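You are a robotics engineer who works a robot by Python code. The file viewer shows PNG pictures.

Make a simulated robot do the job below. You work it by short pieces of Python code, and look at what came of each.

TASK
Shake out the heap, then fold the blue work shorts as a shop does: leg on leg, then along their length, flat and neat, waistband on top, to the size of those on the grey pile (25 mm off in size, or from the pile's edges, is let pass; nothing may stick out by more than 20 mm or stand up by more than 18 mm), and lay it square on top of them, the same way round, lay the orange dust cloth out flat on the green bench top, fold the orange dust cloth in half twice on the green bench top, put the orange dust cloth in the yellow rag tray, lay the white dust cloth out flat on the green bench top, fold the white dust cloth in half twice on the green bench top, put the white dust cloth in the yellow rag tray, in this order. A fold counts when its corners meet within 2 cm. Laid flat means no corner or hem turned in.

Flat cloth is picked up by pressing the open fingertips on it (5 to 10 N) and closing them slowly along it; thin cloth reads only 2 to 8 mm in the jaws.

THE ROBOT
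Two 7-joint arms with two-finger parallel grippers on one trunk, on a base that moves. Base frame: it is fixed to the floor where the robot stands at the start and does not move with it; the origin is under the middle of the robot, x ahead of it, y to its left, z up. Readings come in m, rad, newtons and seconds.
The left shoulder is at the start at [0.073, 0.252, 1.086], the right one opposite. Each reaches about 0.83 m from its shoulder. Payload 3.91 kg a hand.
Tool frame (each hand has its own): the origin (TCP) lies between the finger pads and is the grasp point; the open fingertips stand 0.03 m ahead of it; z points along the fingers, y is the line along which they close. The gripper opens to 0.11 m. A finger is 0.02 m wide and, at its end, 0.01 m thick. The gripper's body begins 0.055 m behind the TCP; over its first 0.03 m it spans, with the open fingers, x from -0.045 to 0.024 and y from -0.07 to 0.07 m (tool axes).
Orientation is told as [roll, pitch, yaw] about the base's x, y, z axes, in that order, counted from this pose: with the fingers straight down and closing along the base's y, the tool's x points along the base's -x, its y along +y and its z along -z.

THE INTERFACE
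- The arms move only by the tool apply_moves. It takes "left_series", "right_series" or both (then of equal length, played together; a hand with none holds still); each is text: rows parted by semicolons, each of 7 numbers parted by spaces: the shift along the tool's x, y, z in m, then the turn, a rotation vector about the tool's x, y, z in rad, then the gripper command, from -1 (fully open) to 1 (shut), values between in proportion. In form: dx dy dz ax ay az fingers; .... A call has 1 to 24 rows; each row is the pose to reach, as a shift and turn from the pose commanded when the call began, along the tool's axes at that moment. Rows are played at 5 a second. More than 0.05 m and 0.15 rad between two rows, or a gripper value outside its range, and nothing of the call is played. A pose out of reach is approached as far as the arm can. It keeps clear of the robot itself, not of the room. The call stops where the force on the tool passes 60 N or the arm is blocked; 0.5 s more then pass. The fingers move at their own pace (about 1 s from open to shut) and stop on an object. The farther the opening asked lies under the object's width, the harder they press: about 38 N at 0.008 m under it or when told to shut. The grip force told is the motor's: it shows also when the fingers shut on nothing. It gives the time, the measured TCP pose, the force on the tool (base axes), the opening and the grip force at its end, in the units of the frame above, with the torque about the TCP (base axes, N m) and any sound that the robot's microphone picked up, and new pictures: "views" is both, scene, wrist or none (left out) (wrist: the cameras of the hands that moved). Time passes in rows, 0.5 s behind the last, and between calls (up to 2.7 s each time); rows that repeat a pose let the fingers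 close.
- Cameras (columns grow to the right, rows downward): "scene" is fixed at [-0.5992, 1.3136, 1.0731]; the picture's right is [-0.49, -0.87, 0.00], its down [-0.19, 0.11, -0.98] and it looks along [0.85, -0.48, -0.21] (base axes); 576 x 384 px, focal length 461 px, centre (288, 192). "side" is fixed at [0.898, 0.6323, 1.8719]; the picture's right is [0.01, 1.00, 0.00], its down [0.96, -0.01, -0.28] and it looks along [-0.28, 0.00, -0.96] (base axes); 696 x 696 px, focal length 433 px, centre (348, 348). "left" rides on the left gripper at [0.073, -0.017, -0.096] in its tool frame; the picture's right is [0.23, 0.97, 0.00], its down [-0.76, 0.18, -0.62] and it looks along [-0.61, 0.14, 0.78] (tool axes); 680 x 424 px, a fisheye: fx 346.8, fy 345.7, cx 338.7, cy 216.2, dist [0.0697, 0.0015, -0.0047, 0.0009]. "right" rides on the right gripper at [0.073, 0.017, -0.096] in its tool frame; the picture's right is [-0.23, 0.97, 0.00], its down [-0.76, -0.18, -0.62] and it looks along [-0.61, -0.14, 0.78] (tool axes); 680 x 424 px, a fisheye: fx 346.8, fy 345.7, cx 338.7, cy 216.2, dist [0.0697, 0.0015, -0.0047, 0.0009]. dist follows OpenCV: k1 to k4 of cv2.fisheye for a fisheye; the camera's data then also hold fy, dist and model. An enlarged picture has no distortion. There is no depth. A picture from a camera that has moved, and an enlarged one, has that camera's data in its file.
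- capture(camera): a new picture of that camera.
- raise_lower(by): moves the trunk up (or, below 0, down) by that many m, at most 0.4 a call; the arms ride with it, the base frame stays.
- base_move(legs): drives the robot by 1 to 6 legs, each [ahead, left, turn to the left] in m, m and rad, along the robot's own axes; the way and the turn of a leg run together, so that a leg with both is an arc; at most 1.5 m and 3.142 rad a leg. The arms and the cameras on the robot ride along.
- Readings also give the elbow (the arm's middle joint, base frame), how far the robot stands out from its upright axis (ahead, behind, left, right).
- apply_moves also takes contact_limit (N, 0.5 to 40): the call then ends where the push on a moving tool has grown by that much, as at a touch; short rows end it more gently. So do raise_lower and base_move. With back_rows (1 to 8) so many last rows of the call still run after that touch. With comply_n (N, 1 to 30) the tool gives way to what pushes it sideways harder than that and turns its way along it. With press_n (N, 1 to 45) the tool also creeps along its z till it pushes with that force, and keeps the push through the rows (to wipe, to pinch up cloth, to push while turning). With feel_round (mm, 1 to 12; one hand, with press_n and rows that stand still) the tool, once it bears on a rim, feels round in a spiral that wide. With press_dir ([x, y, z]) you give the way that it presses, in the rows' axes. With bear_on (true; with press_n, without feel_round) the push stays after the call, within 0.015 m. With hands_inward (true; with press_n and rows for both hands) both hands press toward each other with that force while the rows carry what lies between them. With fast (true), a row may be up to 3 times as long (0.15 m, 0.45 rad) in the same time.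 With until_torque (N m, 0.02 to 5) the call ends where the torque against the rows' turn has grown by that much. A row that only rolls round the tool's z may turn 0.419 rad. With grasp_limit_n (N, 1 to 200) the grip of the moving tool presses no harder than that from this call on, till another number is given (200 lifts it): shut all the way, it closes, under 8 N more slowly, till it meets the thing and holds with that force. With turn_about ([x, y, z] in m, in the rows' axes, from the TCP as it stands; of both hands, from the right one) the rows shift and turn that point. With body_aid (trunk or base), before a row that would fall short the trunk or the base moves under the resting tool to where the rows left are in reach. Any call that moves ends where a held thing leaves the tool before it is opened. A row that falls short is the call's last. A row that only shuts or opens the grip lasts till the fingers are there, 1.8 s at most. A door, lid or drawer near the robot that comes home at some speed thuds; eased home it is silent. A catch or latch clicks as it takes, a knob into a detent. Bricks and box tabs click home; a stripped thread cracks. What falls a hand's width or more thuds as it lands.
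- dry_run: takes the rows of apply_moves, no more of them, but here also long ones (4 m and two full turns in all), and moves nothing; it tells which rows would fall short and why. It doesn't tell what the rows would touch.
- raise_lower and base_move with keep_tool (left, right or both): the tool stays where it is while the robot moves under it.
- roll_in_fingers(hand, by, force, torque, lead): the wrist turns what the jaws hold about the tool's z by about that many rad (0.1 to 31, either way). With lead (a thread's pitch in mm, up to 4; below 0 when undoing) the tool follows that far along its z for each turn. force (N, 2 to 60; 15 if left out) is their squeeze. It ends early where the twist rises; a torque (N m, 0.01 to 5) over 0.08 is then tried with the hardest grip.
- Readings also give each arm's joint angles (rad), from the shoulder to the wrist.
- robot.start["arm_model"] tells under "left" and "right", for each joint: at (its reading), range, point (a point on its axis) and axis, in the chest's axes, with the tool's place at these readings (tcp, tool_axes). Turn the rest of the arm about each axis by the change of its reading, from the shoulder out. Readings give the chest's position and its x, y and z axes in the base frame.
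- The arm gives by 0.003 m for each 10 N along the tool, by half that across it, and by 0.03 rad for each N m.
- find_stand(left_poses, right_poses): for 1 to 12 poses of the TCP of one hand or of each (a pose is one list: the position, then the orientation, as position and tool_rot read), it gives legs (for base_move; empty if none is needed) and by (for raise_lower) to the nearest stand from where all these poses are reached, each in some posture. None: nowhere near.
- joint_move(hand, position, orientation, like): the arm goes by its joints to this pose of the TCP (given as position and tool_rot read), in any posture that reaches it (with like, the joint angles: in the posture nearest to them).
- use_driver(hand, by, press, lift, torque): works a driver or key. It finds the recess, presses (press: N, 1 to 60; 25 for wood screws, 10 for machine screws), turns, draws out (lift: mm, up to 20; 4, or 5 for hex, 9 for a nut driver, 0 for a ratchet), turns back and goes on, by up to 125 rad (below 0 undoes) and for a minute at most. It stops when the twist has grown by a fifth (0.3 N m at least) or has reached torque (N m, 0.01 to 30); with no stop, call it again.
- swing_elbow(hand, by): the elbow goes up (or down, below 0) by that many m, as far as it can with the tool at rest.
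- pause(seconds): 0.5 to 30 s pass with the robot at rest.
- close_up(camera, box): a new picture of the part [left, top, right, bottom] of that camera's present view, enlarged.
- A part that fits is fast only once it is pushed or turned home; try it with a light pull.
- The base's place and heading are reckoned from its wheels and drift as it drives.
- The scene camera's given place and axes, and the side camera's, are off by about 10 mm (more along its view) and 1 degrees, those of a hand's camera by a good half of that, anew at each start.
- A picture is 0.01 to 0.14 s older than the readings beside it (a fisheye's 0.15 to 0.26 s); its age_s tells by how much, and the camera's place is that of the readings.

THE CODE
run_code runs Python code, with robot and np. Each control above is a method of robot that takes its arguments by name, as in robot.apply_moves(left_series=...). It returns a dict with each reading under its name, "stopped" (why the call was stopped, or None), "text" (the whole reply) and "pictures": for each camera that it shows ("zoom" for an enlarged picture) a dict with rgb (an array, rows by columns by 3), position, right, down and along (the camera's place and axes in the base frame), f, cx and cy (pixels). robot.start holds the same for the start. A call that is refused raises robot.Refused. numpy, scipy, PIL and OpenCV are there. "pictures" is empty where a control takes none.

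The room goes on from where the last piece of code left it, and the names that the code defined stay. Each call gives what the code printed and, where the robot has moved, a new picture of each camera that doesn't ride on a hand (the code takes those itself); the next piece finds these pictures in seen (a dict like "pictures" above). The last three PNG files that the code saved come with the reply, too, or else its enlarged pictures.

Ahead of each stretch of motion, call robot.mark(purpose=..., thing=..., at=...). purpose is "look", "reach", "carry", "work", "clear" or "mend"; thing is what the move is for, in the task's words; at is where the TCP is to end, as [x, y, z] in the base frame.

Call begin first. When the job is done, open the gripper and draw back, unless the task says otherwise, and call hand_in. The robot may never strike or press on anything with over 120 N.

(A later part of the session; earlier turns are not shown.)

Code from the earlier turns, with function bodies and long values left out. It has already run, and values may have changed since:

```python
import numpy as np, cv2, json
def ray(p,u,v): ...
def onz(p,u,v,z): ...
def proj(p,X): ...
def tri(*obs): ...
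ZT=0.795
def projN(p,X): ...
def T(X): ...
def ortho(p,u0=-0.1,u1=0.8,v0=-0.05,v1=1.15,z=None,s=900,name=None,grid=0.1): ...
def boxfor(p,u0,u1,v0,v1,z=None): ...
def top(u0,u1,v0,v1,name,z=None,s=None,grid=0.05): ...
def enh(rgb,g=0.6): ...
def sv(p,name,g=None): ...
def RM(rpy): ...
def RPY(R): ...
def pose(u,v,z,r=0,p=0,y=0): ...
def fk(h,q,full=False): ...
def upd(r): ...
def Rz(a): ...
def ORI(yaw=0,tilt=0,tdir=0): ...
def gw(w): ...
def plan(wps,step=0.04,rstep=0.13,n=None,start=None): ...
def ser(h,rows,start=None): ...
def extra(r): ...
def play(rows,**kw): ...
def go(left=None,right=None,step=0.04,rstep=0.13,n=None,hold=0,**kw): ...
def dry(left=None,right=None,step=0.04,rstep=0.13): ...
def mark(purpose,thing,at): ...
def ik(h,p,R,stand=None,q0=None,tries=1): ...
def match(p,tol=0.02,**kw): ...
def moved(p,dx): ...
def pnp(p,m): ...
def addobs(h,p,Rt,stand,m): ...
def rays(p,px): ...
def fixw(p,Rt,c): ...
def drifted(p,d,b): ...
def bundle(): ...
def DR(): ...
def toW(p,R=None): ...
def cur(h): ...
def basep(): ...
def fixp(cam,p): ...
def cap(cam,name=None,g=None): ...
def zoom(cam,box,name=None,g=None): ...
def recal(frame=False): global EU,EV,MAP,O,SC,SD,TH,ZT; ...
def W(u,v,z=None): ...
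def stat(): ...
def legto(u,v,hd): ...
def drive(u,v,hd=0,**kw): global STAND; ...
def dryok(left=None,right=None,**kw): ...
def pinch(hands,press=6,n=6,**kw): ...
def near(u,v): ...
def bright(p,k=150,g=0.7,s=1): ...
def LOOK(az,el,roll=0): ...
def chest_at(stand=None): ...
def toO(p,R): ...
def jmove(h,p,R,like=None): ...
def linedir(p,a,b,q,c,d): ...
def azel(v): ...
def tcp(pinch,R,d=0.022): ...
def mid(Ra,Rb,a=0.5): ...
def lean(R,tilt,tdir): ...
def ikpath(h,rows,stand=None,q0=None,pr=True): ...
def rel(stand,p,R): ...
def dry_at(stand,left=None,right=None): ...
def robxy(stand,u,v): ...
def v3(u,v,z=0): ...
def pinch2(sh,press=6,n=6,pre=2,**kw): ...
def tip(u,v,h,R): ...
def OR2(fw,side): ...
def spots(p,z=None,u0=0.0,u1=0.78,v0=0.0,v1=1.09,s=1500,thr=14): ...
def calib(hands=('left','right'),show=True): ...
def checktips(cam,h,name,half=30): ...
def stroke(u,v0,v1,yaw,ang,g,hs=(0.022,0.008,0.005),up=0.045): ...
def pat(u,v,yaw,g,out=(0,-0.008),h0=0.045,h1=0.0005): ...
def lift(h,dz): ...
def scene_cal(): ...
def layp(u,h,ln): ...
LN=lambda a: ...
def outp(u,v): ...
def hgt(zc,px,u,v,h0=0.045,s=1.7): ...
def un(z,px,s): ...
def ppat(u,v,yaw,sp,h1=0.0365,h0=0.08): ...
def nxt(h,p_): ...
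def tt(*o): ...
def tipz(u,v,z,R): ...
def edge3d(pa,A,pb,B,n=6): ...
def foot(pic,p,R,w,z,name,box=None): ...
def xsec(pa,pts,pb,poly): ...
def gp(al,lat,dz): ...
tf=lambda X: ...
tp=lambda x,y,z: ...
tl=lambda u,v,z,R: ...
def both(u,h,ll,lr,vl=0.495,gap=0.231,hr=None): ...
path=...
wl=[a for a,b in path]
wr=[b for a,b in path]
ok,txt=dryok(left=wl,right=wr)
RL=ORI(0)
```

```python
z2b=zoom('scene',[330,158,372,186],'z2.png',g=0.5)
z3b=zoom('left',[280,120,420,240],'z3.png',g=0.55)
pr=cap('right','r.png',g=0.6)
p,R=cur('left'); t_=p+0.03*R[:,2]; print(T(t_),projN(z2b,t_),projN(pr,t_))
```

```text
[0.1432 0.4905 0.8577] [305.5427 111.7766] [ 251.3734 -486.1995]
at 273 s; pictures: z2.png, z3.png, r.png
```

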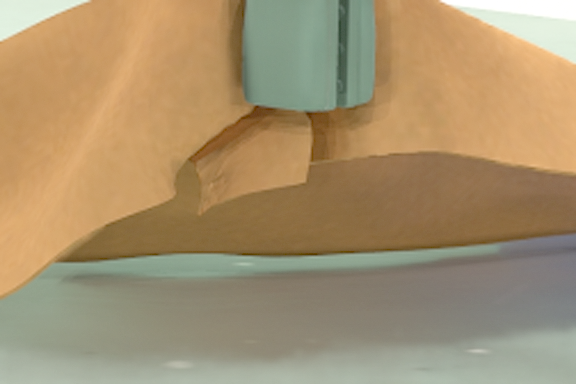

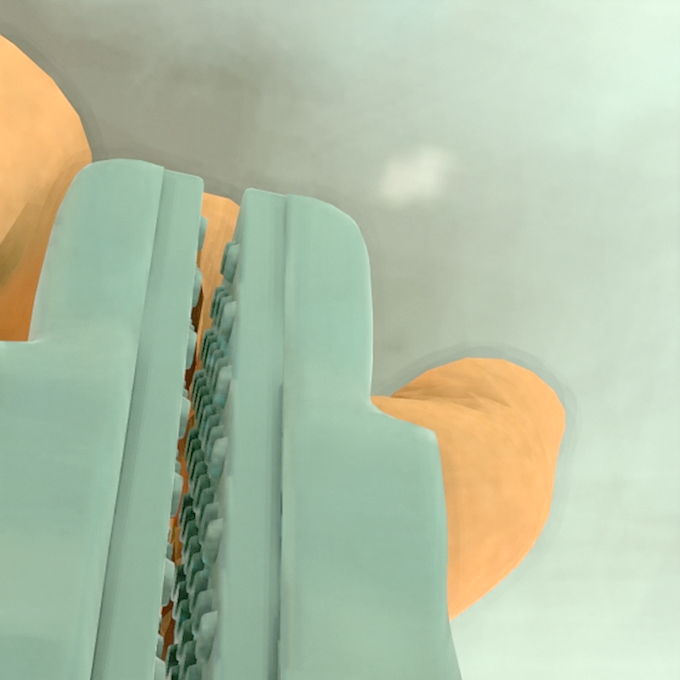

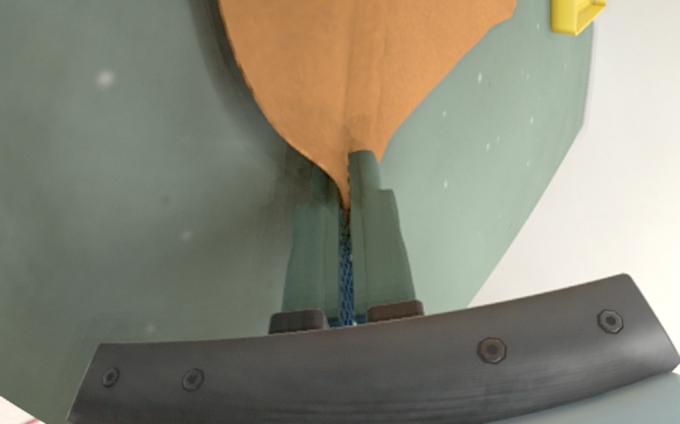

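```python
pr_,RR=cur('right')
dr=lambda du,dv=0: (pr_+v3(du,dv),RR,1.)
wl=[(tip(0.122,0.492,0.04,RL),RL,1.),(tip(0.122,0.492,0.026,RL),RL,1.),(tip(0.14,0.484,0.017,RL),RL,1.),(tip(0.158,0.476,0.011,RL),RL,1.),(tip(0.168,0.472,0.006,RL),RL,1.)]
wr=[dr(-0.008),dr(-0.008),dr(0.005,-0.008),dr(0.018,-0.016),dr(0.026,-0.02)]
ok,txt=dryok(left=wl,right=wr); print(ok,txt[:300])
if ok:
    go(left=wl,right=wr,step=0.011,hold=1); stat()
    z2=zoom('scene',[292,150,382,200],'z2.png',g=0.6)
    z3=zoom('left',[200,80,480,330],'z3.png',g=0.6)
    top(0.08,0.42,0.38,0.6,'t.png',grid=0.02)
```

```text
True every row is in reach
>> left joints allow a turn about the tool's z of: [4.363, -1.571] | right joints allow a turn about the tool's z of: [2.967, -4.014]
left T [0.1705 0.4719 0.8386] rpy [ 0. -0. 14.] F [0.4, 0.1, 0.4] w 0.0019 gf 38.1 q [ 2.25  0.5  -1.96  1.93  1.58 -1.23  1.42]
right T [0.1579 0.2433 0.8348] rpy [ 45.  -0. -76.] F [0.1, 0.9, -0.5] w 0.0018 gf 21.6 q [ 2.08  0.57 -2.05  2.37 -2.68  1.53  0.42]
base [-0.2879  0.3705] -0.8 chest [-0.2329  0.3715  1.1057] t 274.7
at 275 s; pictures: scene, side, z2.png, z3.png, t.png
```

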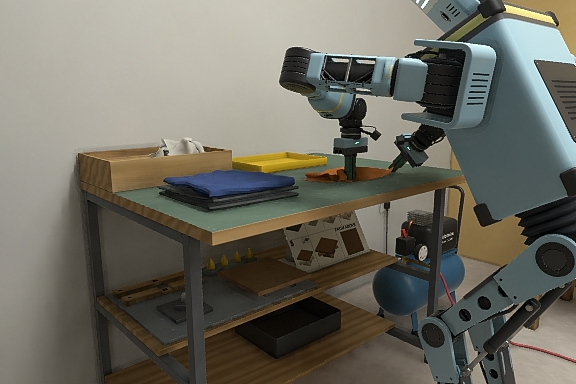

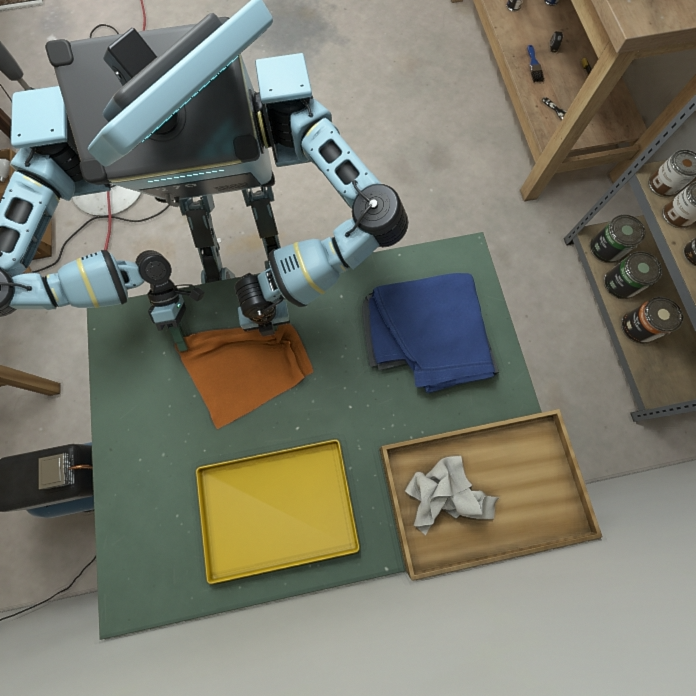

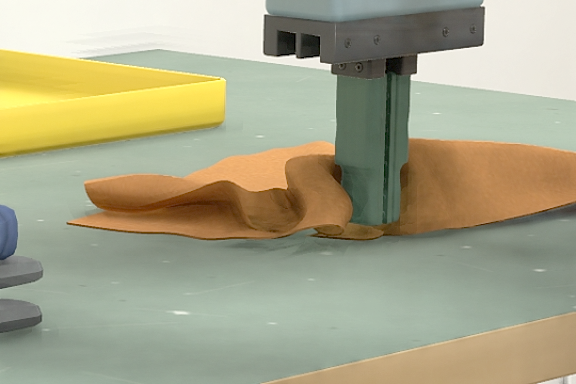

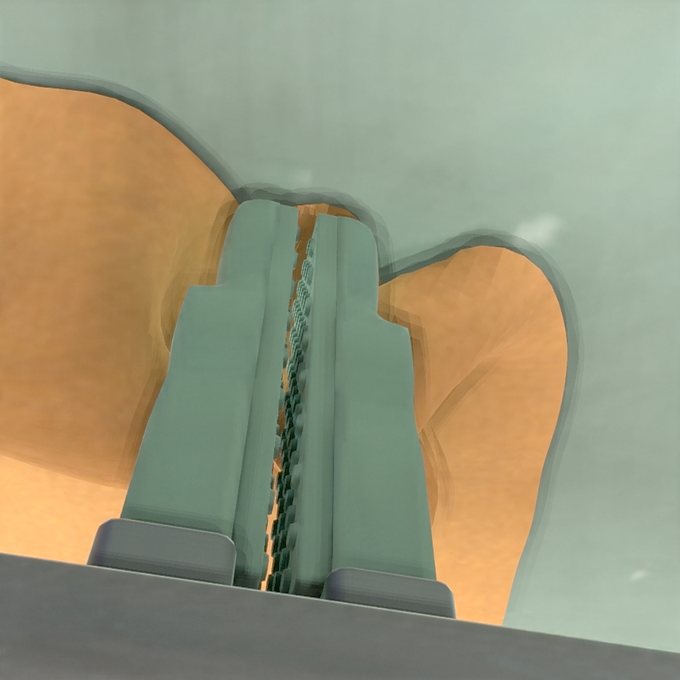

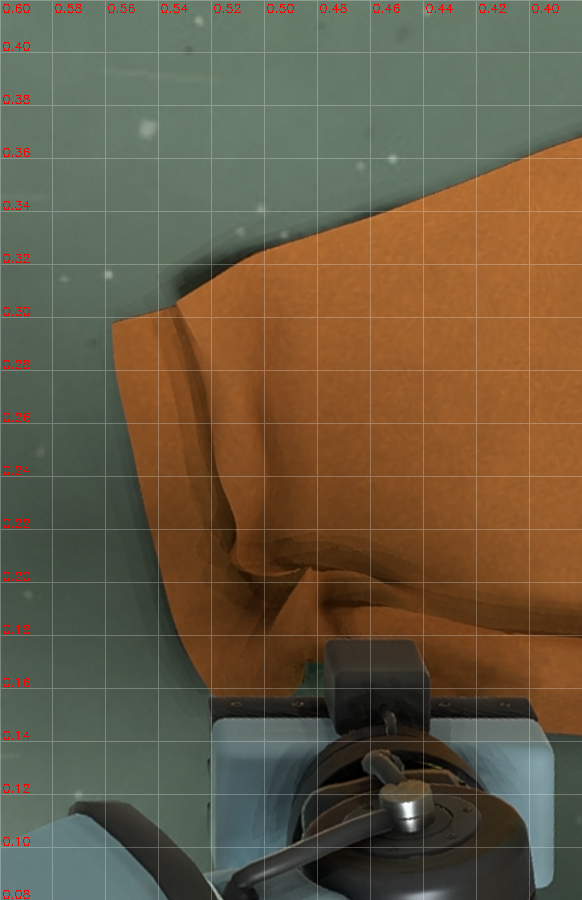

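```python
RL2=lean(ORI(0),38,150)
pr_,RR=cur('right')
wl=[(tip(0.155,0.48,0.04,mid(RL,RL2,0.4)),mid(RL,RL2,0.4),1.),(tip(0.112,0.493,0.045,RL2),RL2,1.)]
wr=[(pr_+v3(-0.015,0.008),RR,1.),(pr_+v3(-0.045,0.02),RR,1.)]
ok,txt=dryok(left=wl+[(tip(0.112,0.493,0.008,RL2),RL2,1.)],right=wr+wr[-1:]); print(ok,txt[:300])
if ok:
    go(left=wl,right=wr,step=0.02,rstep=0.1,hold=1); stat()
    z2=zoom('scene',[300,140,390,200],'z2.png',g=0.6)
    z3=zoom('left',[200,60,480,310],'z3.png',g=0.6)
    top(0.05,0.42,0.36,0.62,'t.png',grid=0.02)
```

```text
True every row is in reach
>> left joints allow a turn about the tool's z of: [4.363, -2.094] | right joints allow a turn about the tool's z of: [2.793, -4.189]
left T [0.1256 0.4849 0.87  ] rpy [21. 32. 20.] F [0.3, 0.2, -1.0] w 0.0019 gf 37.9 q [ 2.2   0.31 -1.95  1.61  2.1  -1.73  1.23]
right T [0.1113 0.2638 0.835 ] rpy [ 45.  -0. -76.] F [0.3, 0.0, -0.4] w 0.0018 gf 21.7 q [ 2.03  0.46 -2.05  2.45 -2.69  1.7   0.53]
base [-0.2879  0.3705] -0.8 chest [-0.2318  0.3716  1.1077] t 276.6
at 277 s; pictures: scene, side, z2.png, z3.png, t.png
```

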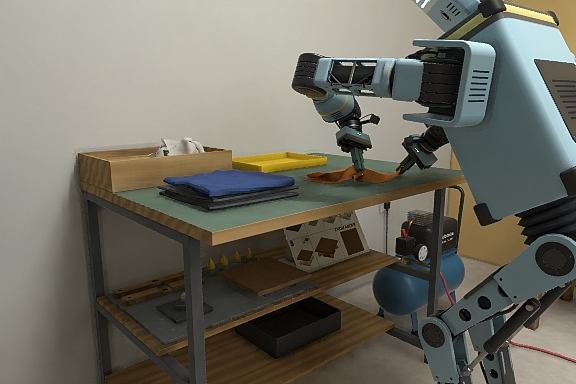

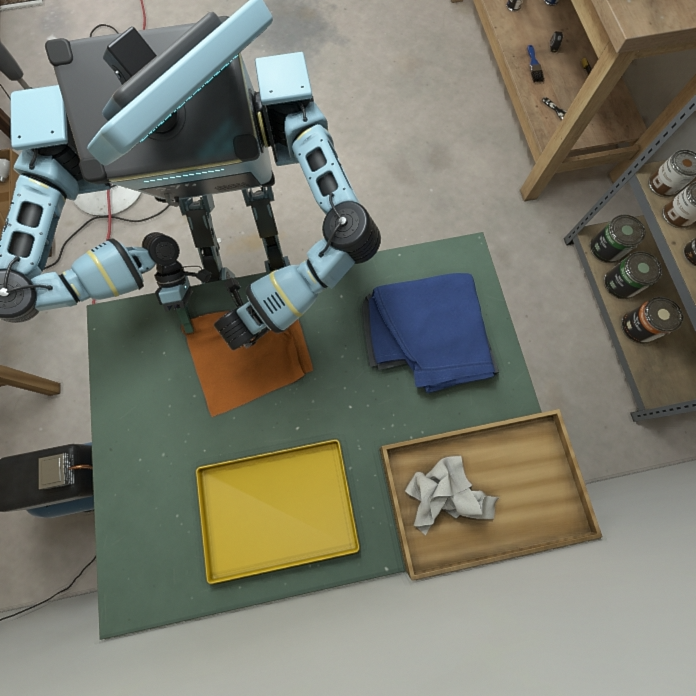

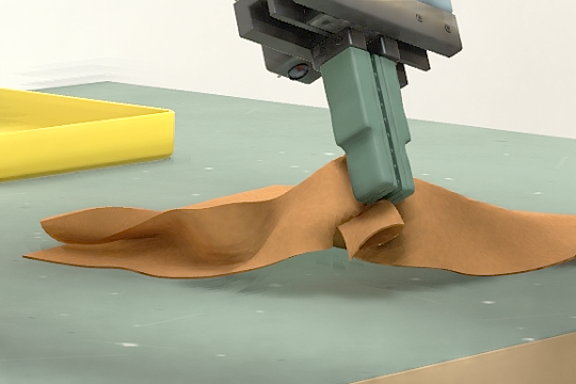

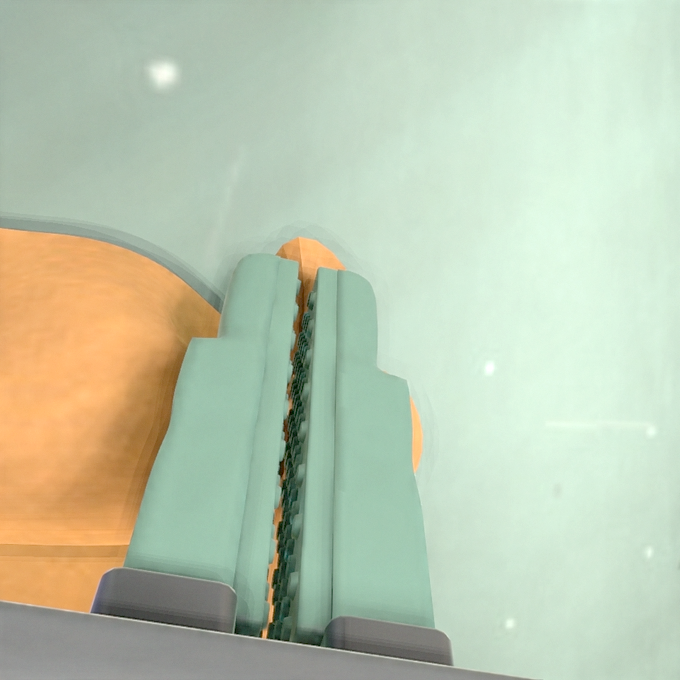

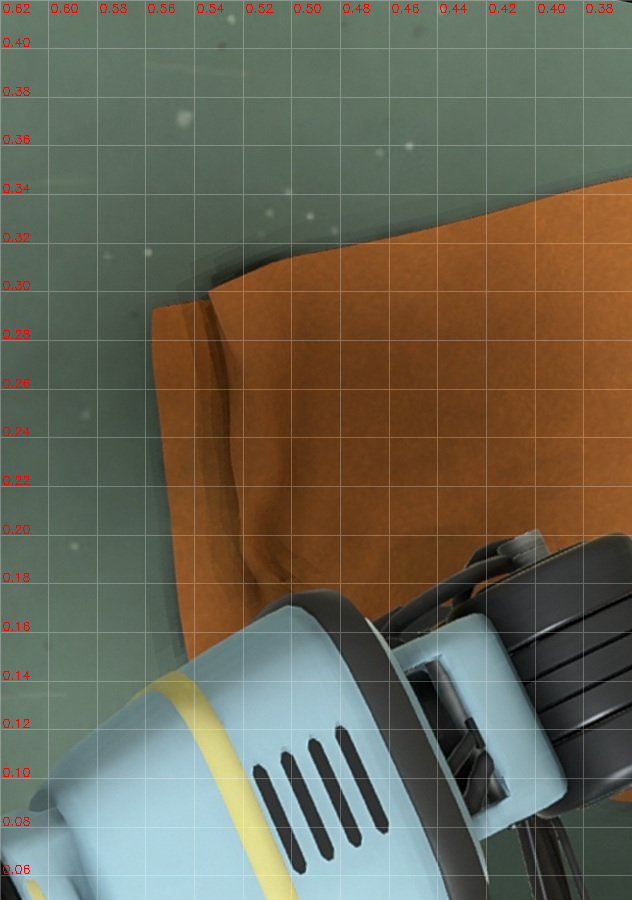

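```python
p,R=cur('left')
mark('clear','orange dust cloth',tip(0.13,0.53,0.10,ORI(0)))
go(left=[(p+[0,0,0.002],R,gw(0.02)),(p-0.012*R[:,2],R,gw(0.035)),(tip(0.13,0.52,0.10,ORI(0)),ORI(0),gw(0.035))],step=0.02,rstep=0.12); stat()
z2=zoom('scene',[300,150,390,200],'z2.png',g=0.6)
pl=cap('left','l.png',g=0.7)
top(0.05,0.42,0.2,0.62,'t.png',grid=0.02)
```

```text
>> left joints allow a turn about the tool's z of: [4.363, -1.571]
left T [0.1289 0.5193 0.9308] rpy [-0. -0. 14.] F [0.5, -0.4, -0.8] w 0.0351 gf 0.1 q [ 2.45  0.7  -1.87  2.16  1.75 -1.36  1.41]
right T [0.1116 0.2635 0.8354] rpy [ 45.  -0. -76.] F [0.8, 0.2, 0.2] w 0.0018 gf 21.2 q [ 2.05  0.46 -2.04  2.46 -2.68  1.7   0.53]
base [-0.2879  0.3705] -0.8 chest [-0.2313  0.3711  1.102 ] t 278.5
at 278 s; pictures: scene, side, z2.png, l.png, t.png
```

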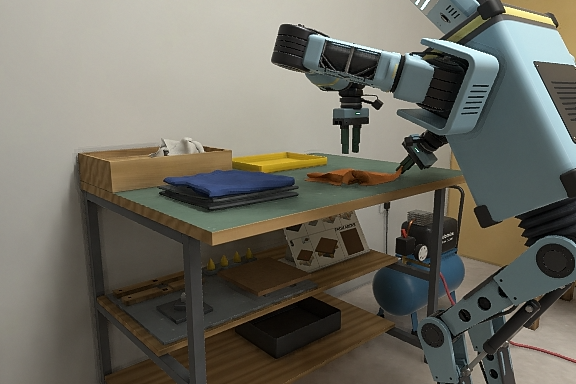

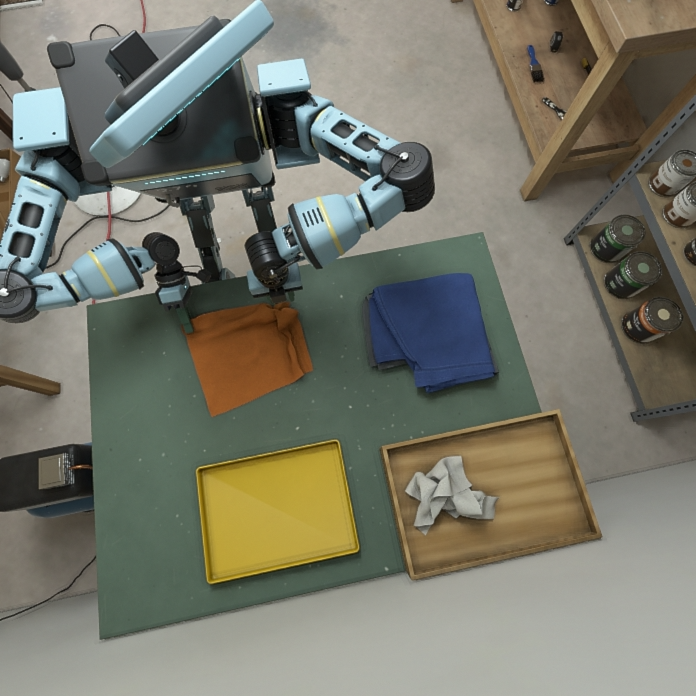

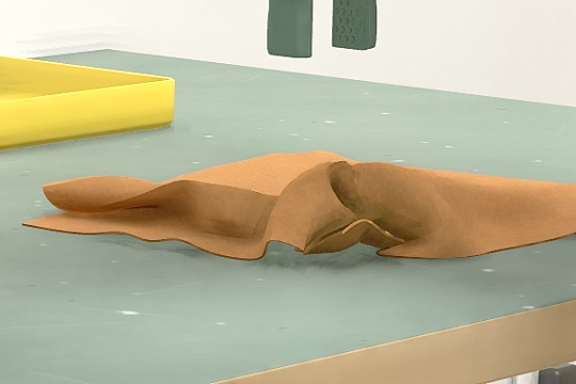

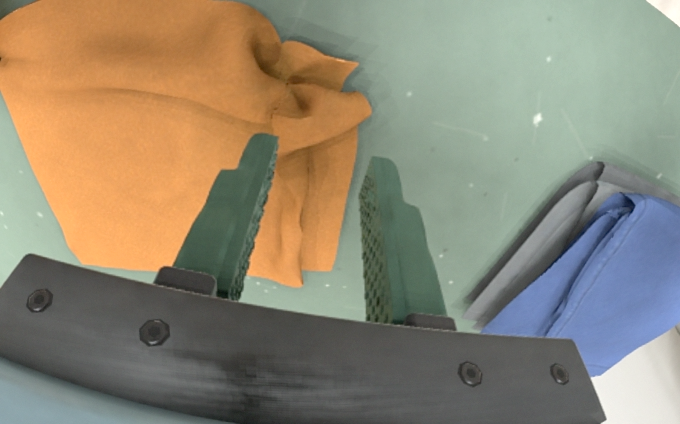

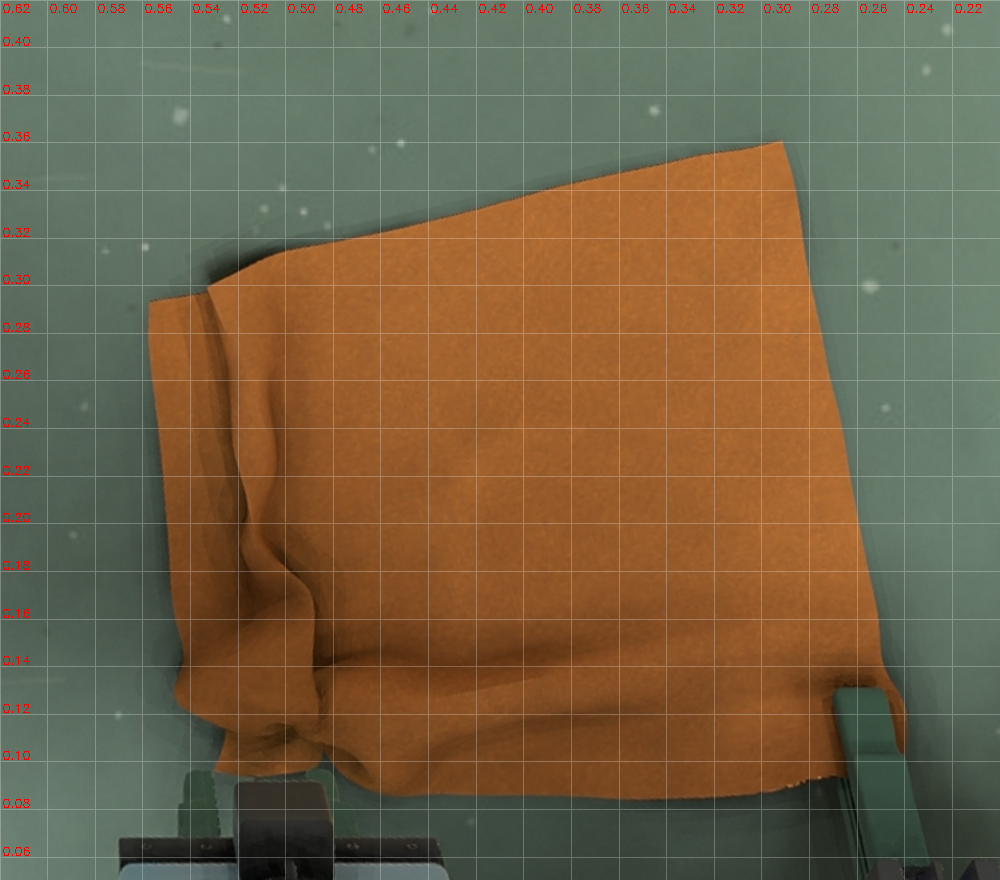

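```python
z3=zoom('left',[240,10,400,170],'z3.png',g=0.7)
z1=zoom('side',[255,285,315,345],'z1.png',g=0.7)
z2=zoom('scene',[330,162,375,192],'z2.png',g=0.55)
```

```text
at 278 s; pictures: z3.png, z1.png, z2.png
```

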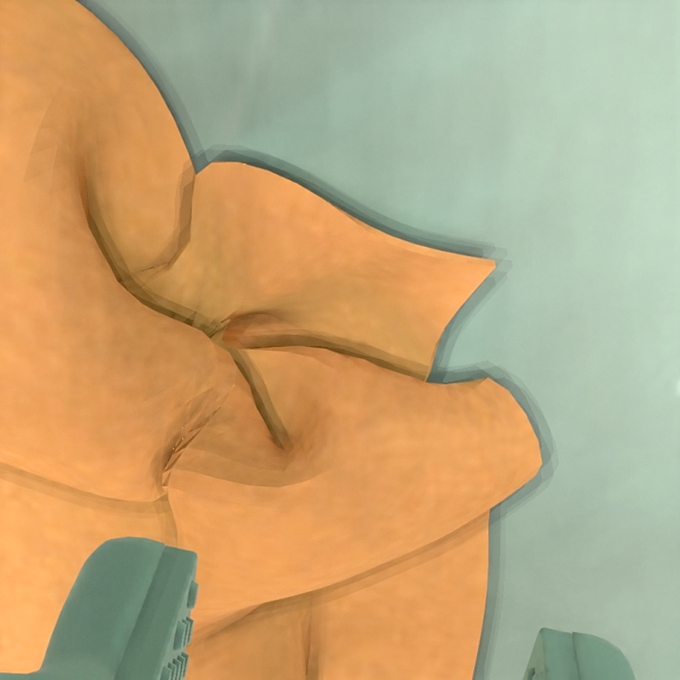

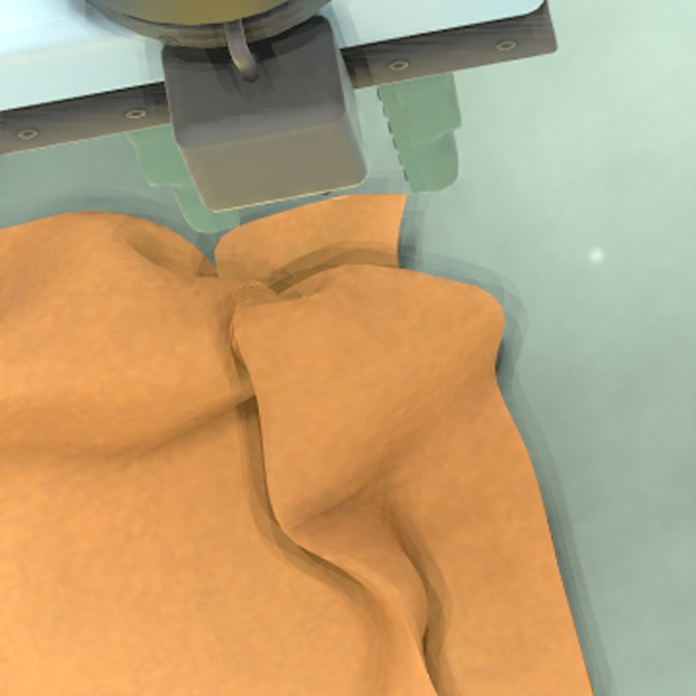

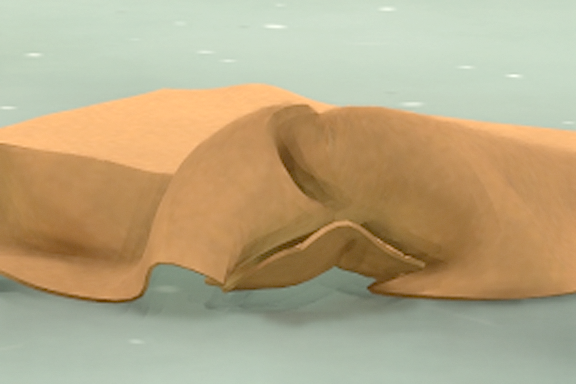

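```python
print('A',tt((z3,495,262),(z1,406,195)),tt((z3,495,262),(z1,406,195),(z2,348,222)))
print('r',tt((z3,488,378),(z1,490,295)), tt((z3,488,378),(z2,226,290)))
print('h1',tt((z3,225,160),(z1,222,238)), tt((z3,225,160),(z2,425,264)))
print('h2',tt((z3,440,345),(z1,398,250)))
```

```text
A (array([0.1039, 0.5303, 0.8173]), array([0.0008, 0.0008])) (array([0.1013, 0.5275, 0.8248]), array([0.0016, 0.0064, 0.0078]))
r (array([0.1254, 0.5399, 0.7998]), array([0.0051, 0.0051])) (array([0.1233, 0.5336, 0.8084]), array([0.0005, 0.0005]))
h1 (array([0.1019, 0.4873, 0.8081]), array([0.0004, 0.0004])) (array([0.1012, 0.4873, 0.8116]), array([0., 0.]))
h2 (array([0.1172, 0.5258, 0.8184]), array([0.0015, 0.0015]))
at 278 s; pictures: none, as the robot has not moved
```

```python
RL=ORI(0)
def stroke(h,a,b,R,press=5,g=1.,step=0.012,pre=3,h0=0.005,other=None):
    n=max(2,int(np.ceil(np.linalg.norm(np.array(b)-a)/step)))
    P=[tip(*a,h0,R)]*pre+[tip(*(np.array(a)+(np.array(b)-a)*t),h0,R) for t in np.linspace(0,1,n+1)[1:]]
    return play({h:[(p,R,g) for p in P]},press_n=press)
mark('work','orange dust cloth',tip(0.055,0.562,0.003,RL))
go(left=[(tip(0.103,0.522,0.045,RL),RL,1.),(tip(0.103,0.522,0.005,RL),RL,1.)],step=0.022)
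r=stroke('left',(0.103,0.522),(0.052,0.562),RL); stat()
z2=zoom('scene',[300,150,400,210],'z2.png',g=0.6)
pl=cap('left','l.png',g=0.7)
top(0.0,0.42,0.2,0.64,'t.png',grid=0.02)
```

```text
>> left joints allow a turn about the tool's z of: [4.538, -1.396]
>> left joints allow a turn about the tool's z of: [4.712, -1.396]
left T [0.0504 0.561  0.8314] rpy [ 0. -0. 14.] F [1.5, -0.7, 5.0] w 0.0 gf 26.4 q [ 2.28  0.85 -2.05  2.44  1.37 -1.26  1.61]
right T [0.1112 0.2635 0.8353] rpy [ 45.  -0. -76.] F [0.9, 0.4, -0.4] w 0.0018 gf 21.4 q [ 2.05  0.46 -2.04  2.46 -2.68  1.7   0.53]
base [-0.2879  0.3705] -0.8 chest [-0.2313  0.3707  1.1023] t 282.2
at 282 s; pictures: scene, side, z2.png, l.png, t.png
```

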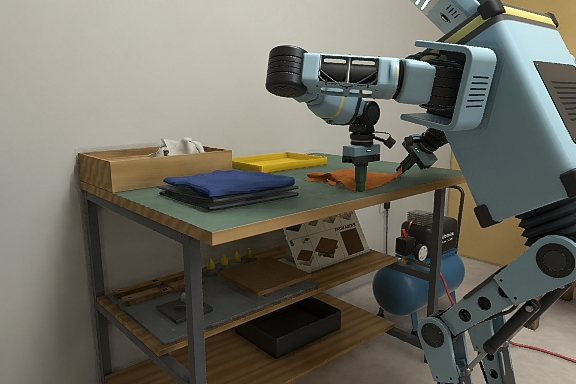

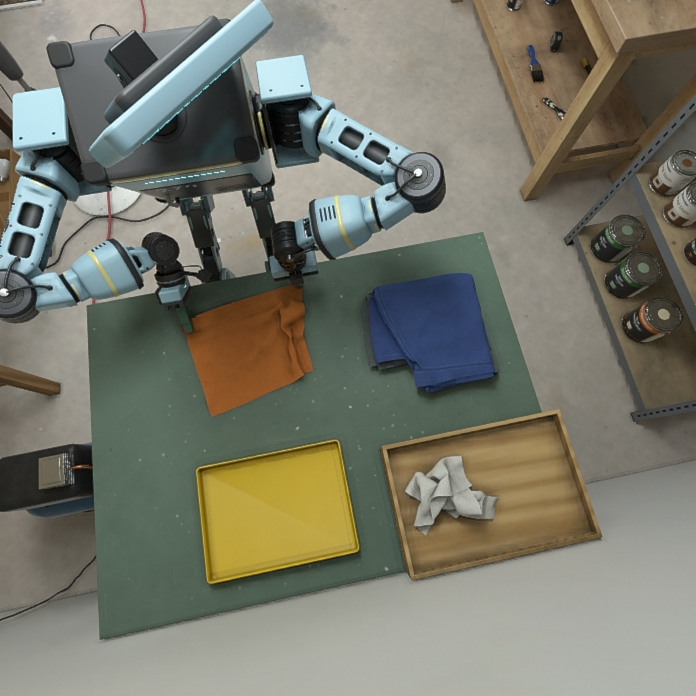

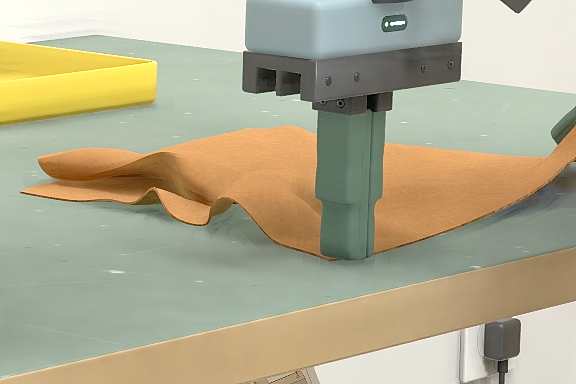

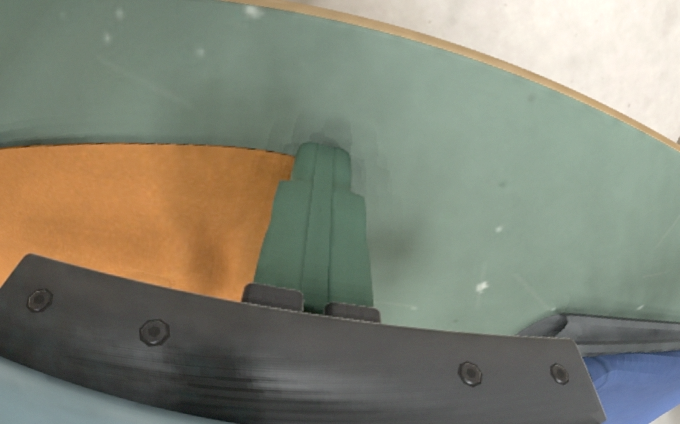

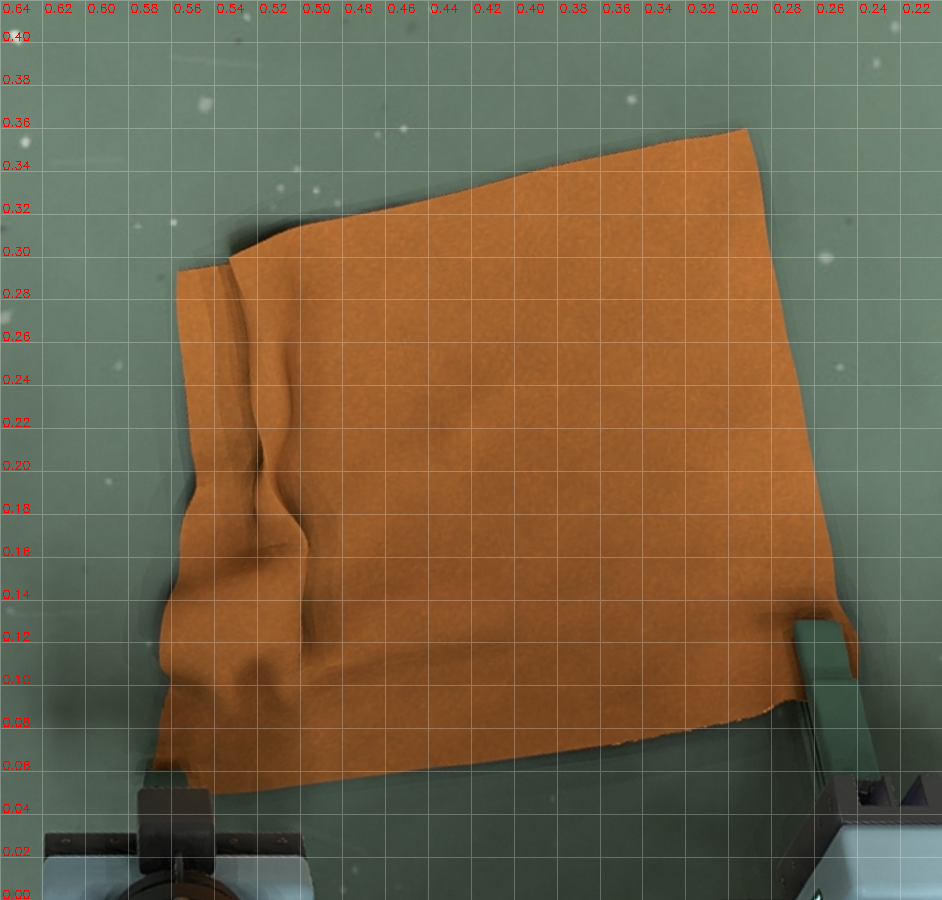

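```python
mark('work','orange dust cloth',tip(0.305,0.605,0.003,RL))
go(left=[(tip(0.055,0.563,0.03,RL),RL,1.),(tip(0.17,0.565,0.06,RL),RL,1.),(tip(0.28,0.553,0.035,RL),RL,1.),(tip(0.282,0.550,0.005,RL),RL,1.)],step=0.03)
r=stroke('left',(0.282,0.550),(0.305,0.606),RL); stat()
z2=zoom('scene',[270,150,410,210],'z2.png',g=0.6)
pl=cap('left','l.png',g=0.7)
top(0.0,0.42,0.2,0.66,'t.png',grid=0.02)
```

```text
>> left joints allow a turn about the tool's z of: [3.84, -2.094]
>> left joints allow a turn about the tool's z of: [3.665, -2.269]
left T [0.3066 0.6046 0.832 ] rpy [-1. -0. 14.] F [-0.3, -0.7, 5.4] w 0.0 gf 26.2 q [ 2.19  0.63 -1.93  1.44  1.69 -1.27  0.78]
right T [0.1109 0.2637 0.8355] rpy [ 45.  -0. -76.] F [0.0, -0.9, 0.3] w 0.0018 gf 21.1 q [ 2.05  0.46 -2.04  2.46 -2.68  1.7   0.53]
base [-0.2879  0.3705] -0.8 chest [-0.2317  0.3708  1.102 ] t 287.2
at 287 s; pictures: scene, side, z2.png, l.png, t.png
```

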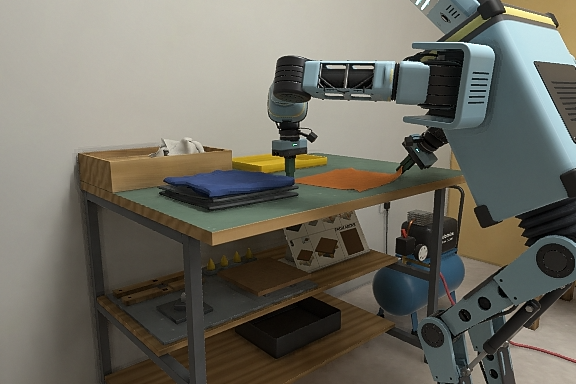

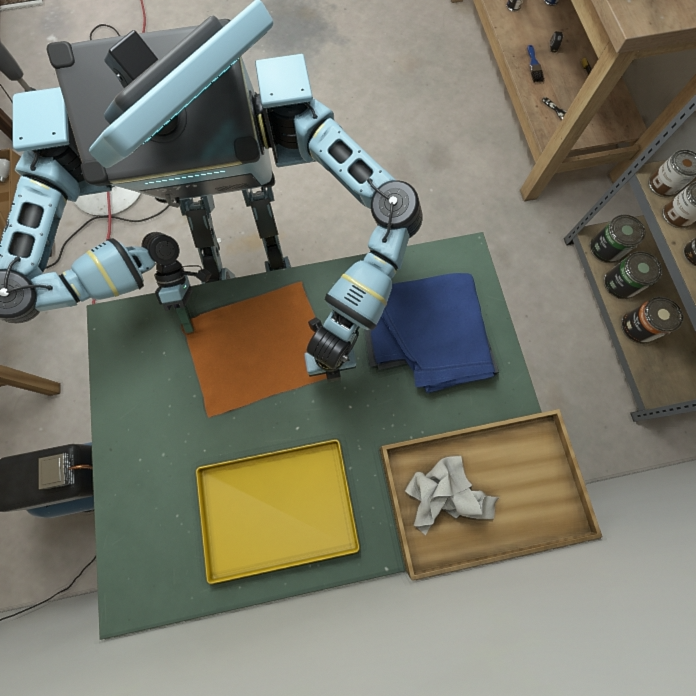

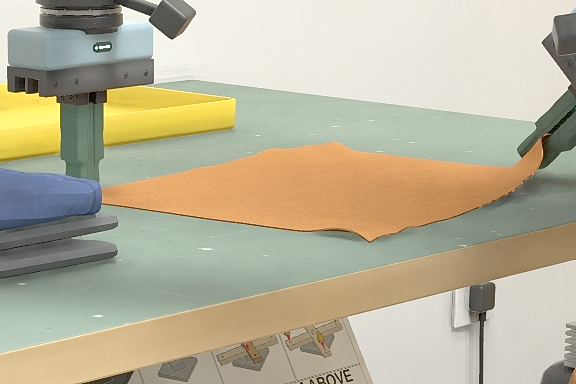

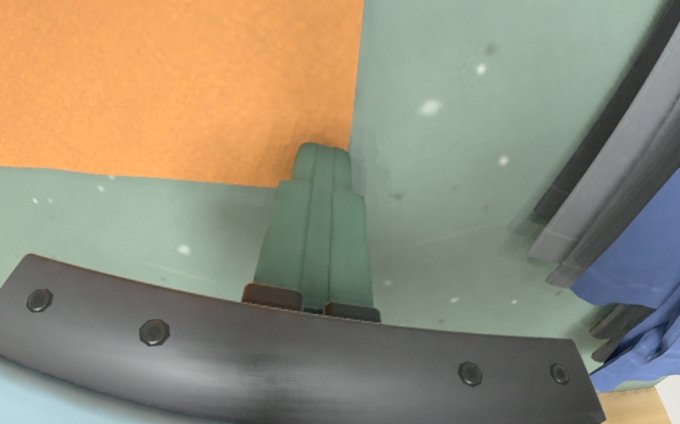

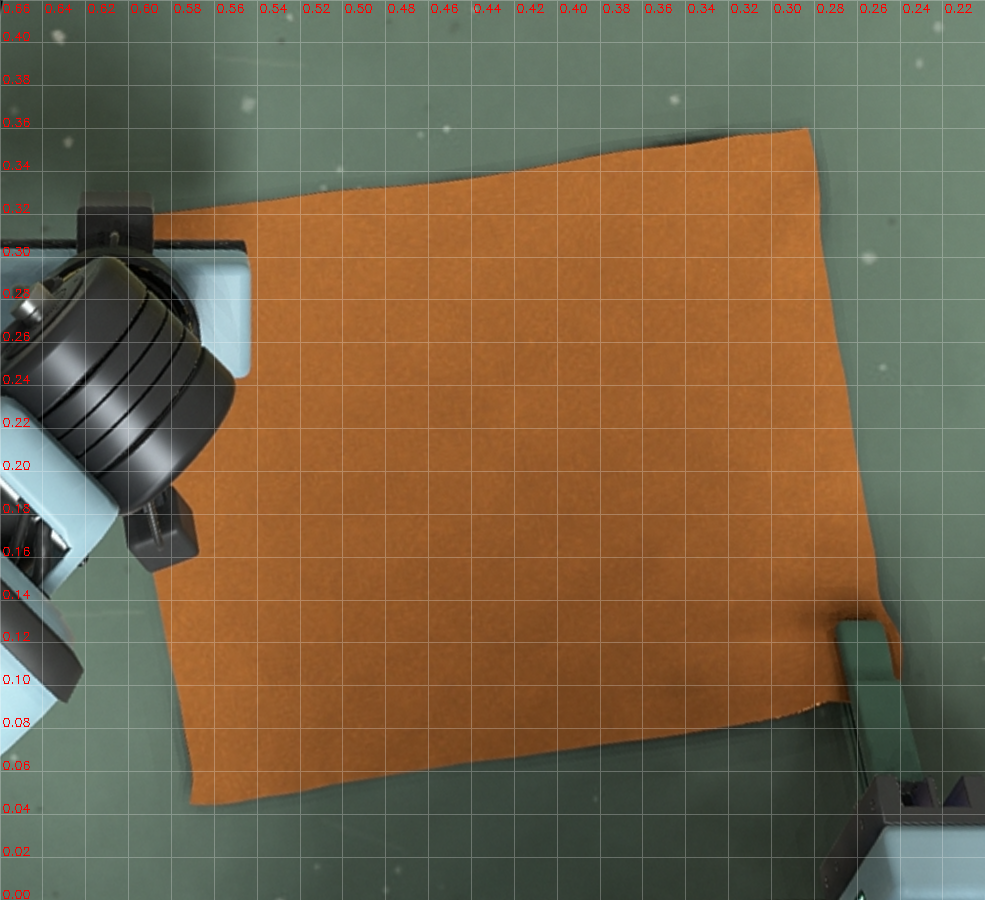

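```python
pr_,RR=cur('right'); pl_,_=cur('left')
RUP=lean(ORI(-82),15,8); RLU=ORI(-40)
wr=[(pr_+[0,0,0.001],RR,gw(0.012)),(pr_+v3(-0.02,-0.004,-0.001),RR,gw(0.014)),(pr_+v3(-0.045,-0.008,0.003),RR,gw(0.014)),(tip(0.075,0.245,0.08,RUP),RUP,gw(0.026))]
wl=[(pl_,RL,1.),(pl_+[0,0,0.004],RL,1.),(pl_+v3(-0.01,0,0.035),RL,1.),(tip(0.16,0.60,0.10,RLU),RLU,gw(0.026))]
ok,txt=dryok(left=wl,right=wr); print(ok,txt[:300])
if ok:
    mark('clear','orange dust cloth',wr[-1][0])
    go(left=wl,right=wr,step=0.018,rstep=0.13); stat()
    z2=zoom('scene',[270,150,410,210],'z2.png',g=0.6)
    pr=cap('right','r.png',g=0.7)
    zt=top(0.0,0.42,0.2,0.66,'t.png',grid=0.02)
```

```text
False right hand would fall short: row 2, 3, 4, 5, 6, 7, 8 (row 2: joint 4 at its end (1 is at the shoulder); short by 0.025 m and 0.0 rad; another posture of the arm reaches the last pose; with body_aid the robot looks for a place from which the rows are in reach)
at 287 s; pictures: scene, side
```

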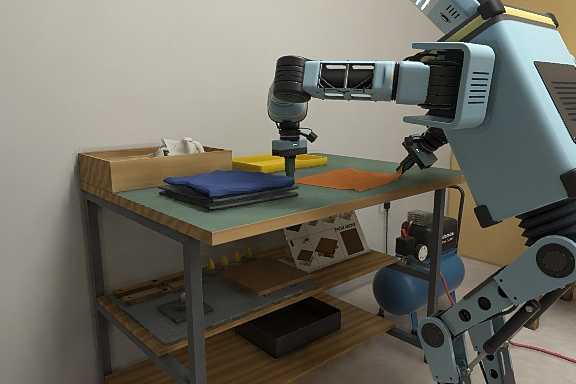

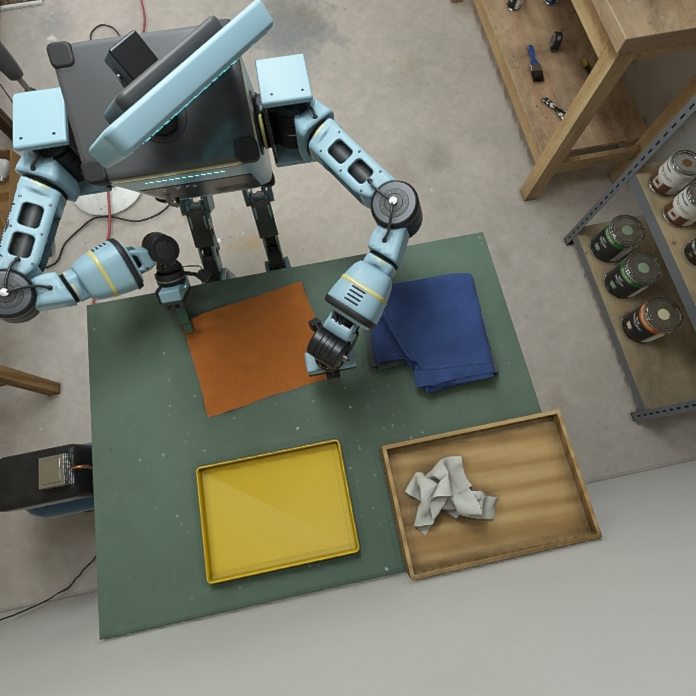

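```python
pr_,RR=cur('right'); pl_,_=cur('left'); t0=T(pr_+0.03*RR[:,2]); print(t0)
RUP=lean(ORI(-82),5,8); RLU=ORI(-40)
Ra=lean(ORI(-90),40,0); Rb=lean(ORI(-88),31,0)
wr=[(pr_+[0,0,0.002],RR,gw(0.012)),(tipz(t0[0]-0.012,t0[1]-0.018,t0[2]+0.001,Ra),Ra,gw(0.014)),(tipz(t0[0]-0.03,t0[1]-0.042,t0[2]+0.003,Rb),Rb,gw(0.014)),(tip(0.085,0.235,0.08,RUP),RUP,gw(0.026))]
wl=[(pl_,RL,1.),(pl_+[0,0,0.004],RL,1.),(pl_+v3(-0.01,0,0.035),RL,1.),(tip(0.16,0.60,0.10,RLU),RLU,gw(0.026))]
ok,txt=dryok(left=wl,right=wr,step=0.018); print(ok,txt[:300])
if ok:
    mark('clear','orange dust cloth',wr[-1][0])
    go(left=wl,right=wr,step=0.018,rstep=0.13); stat()
    z2=zoom('scene',[270,150,410,210],'z2.png',g=0.6)
    pr=cap('right','r.png',g=0.7)
    zt=top(0.0,0.42,0.2,0.66,'t.png',grid=0.02)
```

```text
[0.132  0.2637 0.8142]
False right hand would fall short: row 3, 4, 5 (row 3: joint 4 at its end (1 is at the shoulder); short by 0.019 m and 0.087 rad; another posture of the arm reaches the last pose; with body_aid the robot looks for a place from which the rows are in reach)
at 287 s; pictures: scene, side
```

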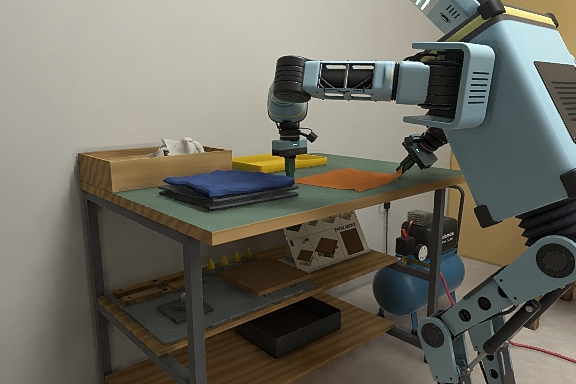

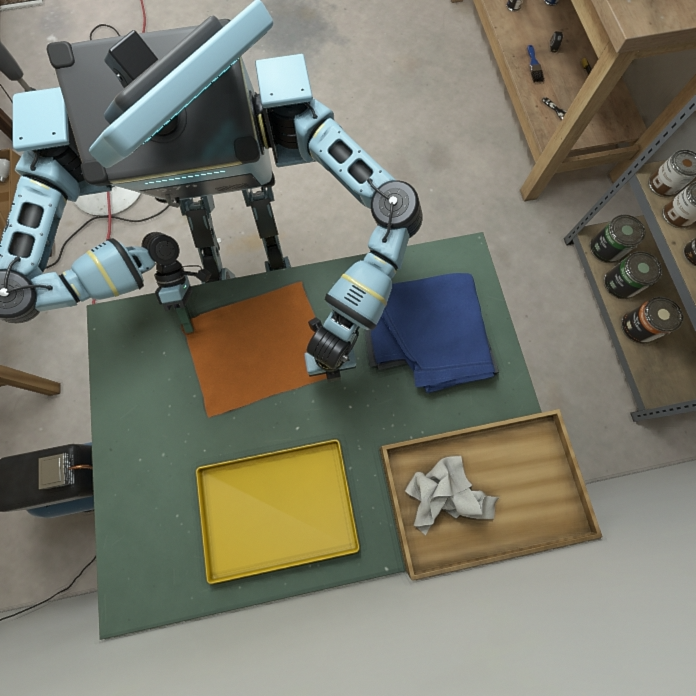

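```python
pr_,RR=cur('right'); pl_,_=cur('left')
wr=[(pr_+[0,0,0.002],RR,gw(0.012)),(pr_+[0,0,0.002],RR,gw(0.012))]
wl=[(pl_+v3(-0.005,0,0.03),RL,1.),(tip(0.20,0.60,0.10,RLU),RLU,gw(0.026))]
ok,txt=dryok(left=wl,right=wr); print(ok,txt[:300])
if ok:
    mark('clear','orange dust cloth',pr_+v3(-0.05,0))
    go(left=wl,right=wr,step=0.03)
    drive(-0.34,0.3712,-0.8)
    pr_,RR=cur('right')
    wr=[(pr_+v3(0,0,0.02),lean(ORI(-88),35,0),gw(0.016)),(tip(0.09,0.25,0.075,RUP),RUP,gw(0.026))]
    ok,txt=dryok(right=wr); print(ok,txt[:300])
    if ok: go(right=wr)
    calib(); stat()
    z2=zoom('scene',[270,150,410,210],'z2.png',g=0.6)
    pr=cap('right','r.png',g=0.7)
    zt=top(0.0,0.42,0.2,0.66,'t.png',grid=0.02)
```

```text
True every row is in reach
>> left joints allow a turn about the tool's z of: [3.316, -2.618] | right joints allow a turn about the tool's z of: [2.793, -4.189]
True every row is in reach
>> right joints allow a turn about the tool's z of: [3.142, -2.793]
left spots 19 matched 9 shift [0.0006 0.0023] 0.0
right spots 12 matched 7 shift [0.0011 0.0011] 0.0
drift [-0.0042  0.0089 -0.0431] zt 0.8005
left T [0.1494 0.6013 0.9289] rpy [  0.   0. -26.] F [-0.1, 0.0, -0.1] w 0.0263 gf 0.0 q [ 2.4   0.85 -1.87  1.94  1.73 -1.44  0.36]
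right T [0.0883 0.251  0.9049] rpy [  5.   0. -68.] F [0.0, -0.5, -0.4] w 0.0258 gf 0.1 q [ 2.24  0.62 -1.71  2.14 -1.6   1.44 -0.21]
base [-0.3337  0.3751] -0.6 chest [-0.28    0.3734  1.0998] t 292.4
at 292 s; pictures: scene, side, z2.png, r.png, t.png
```

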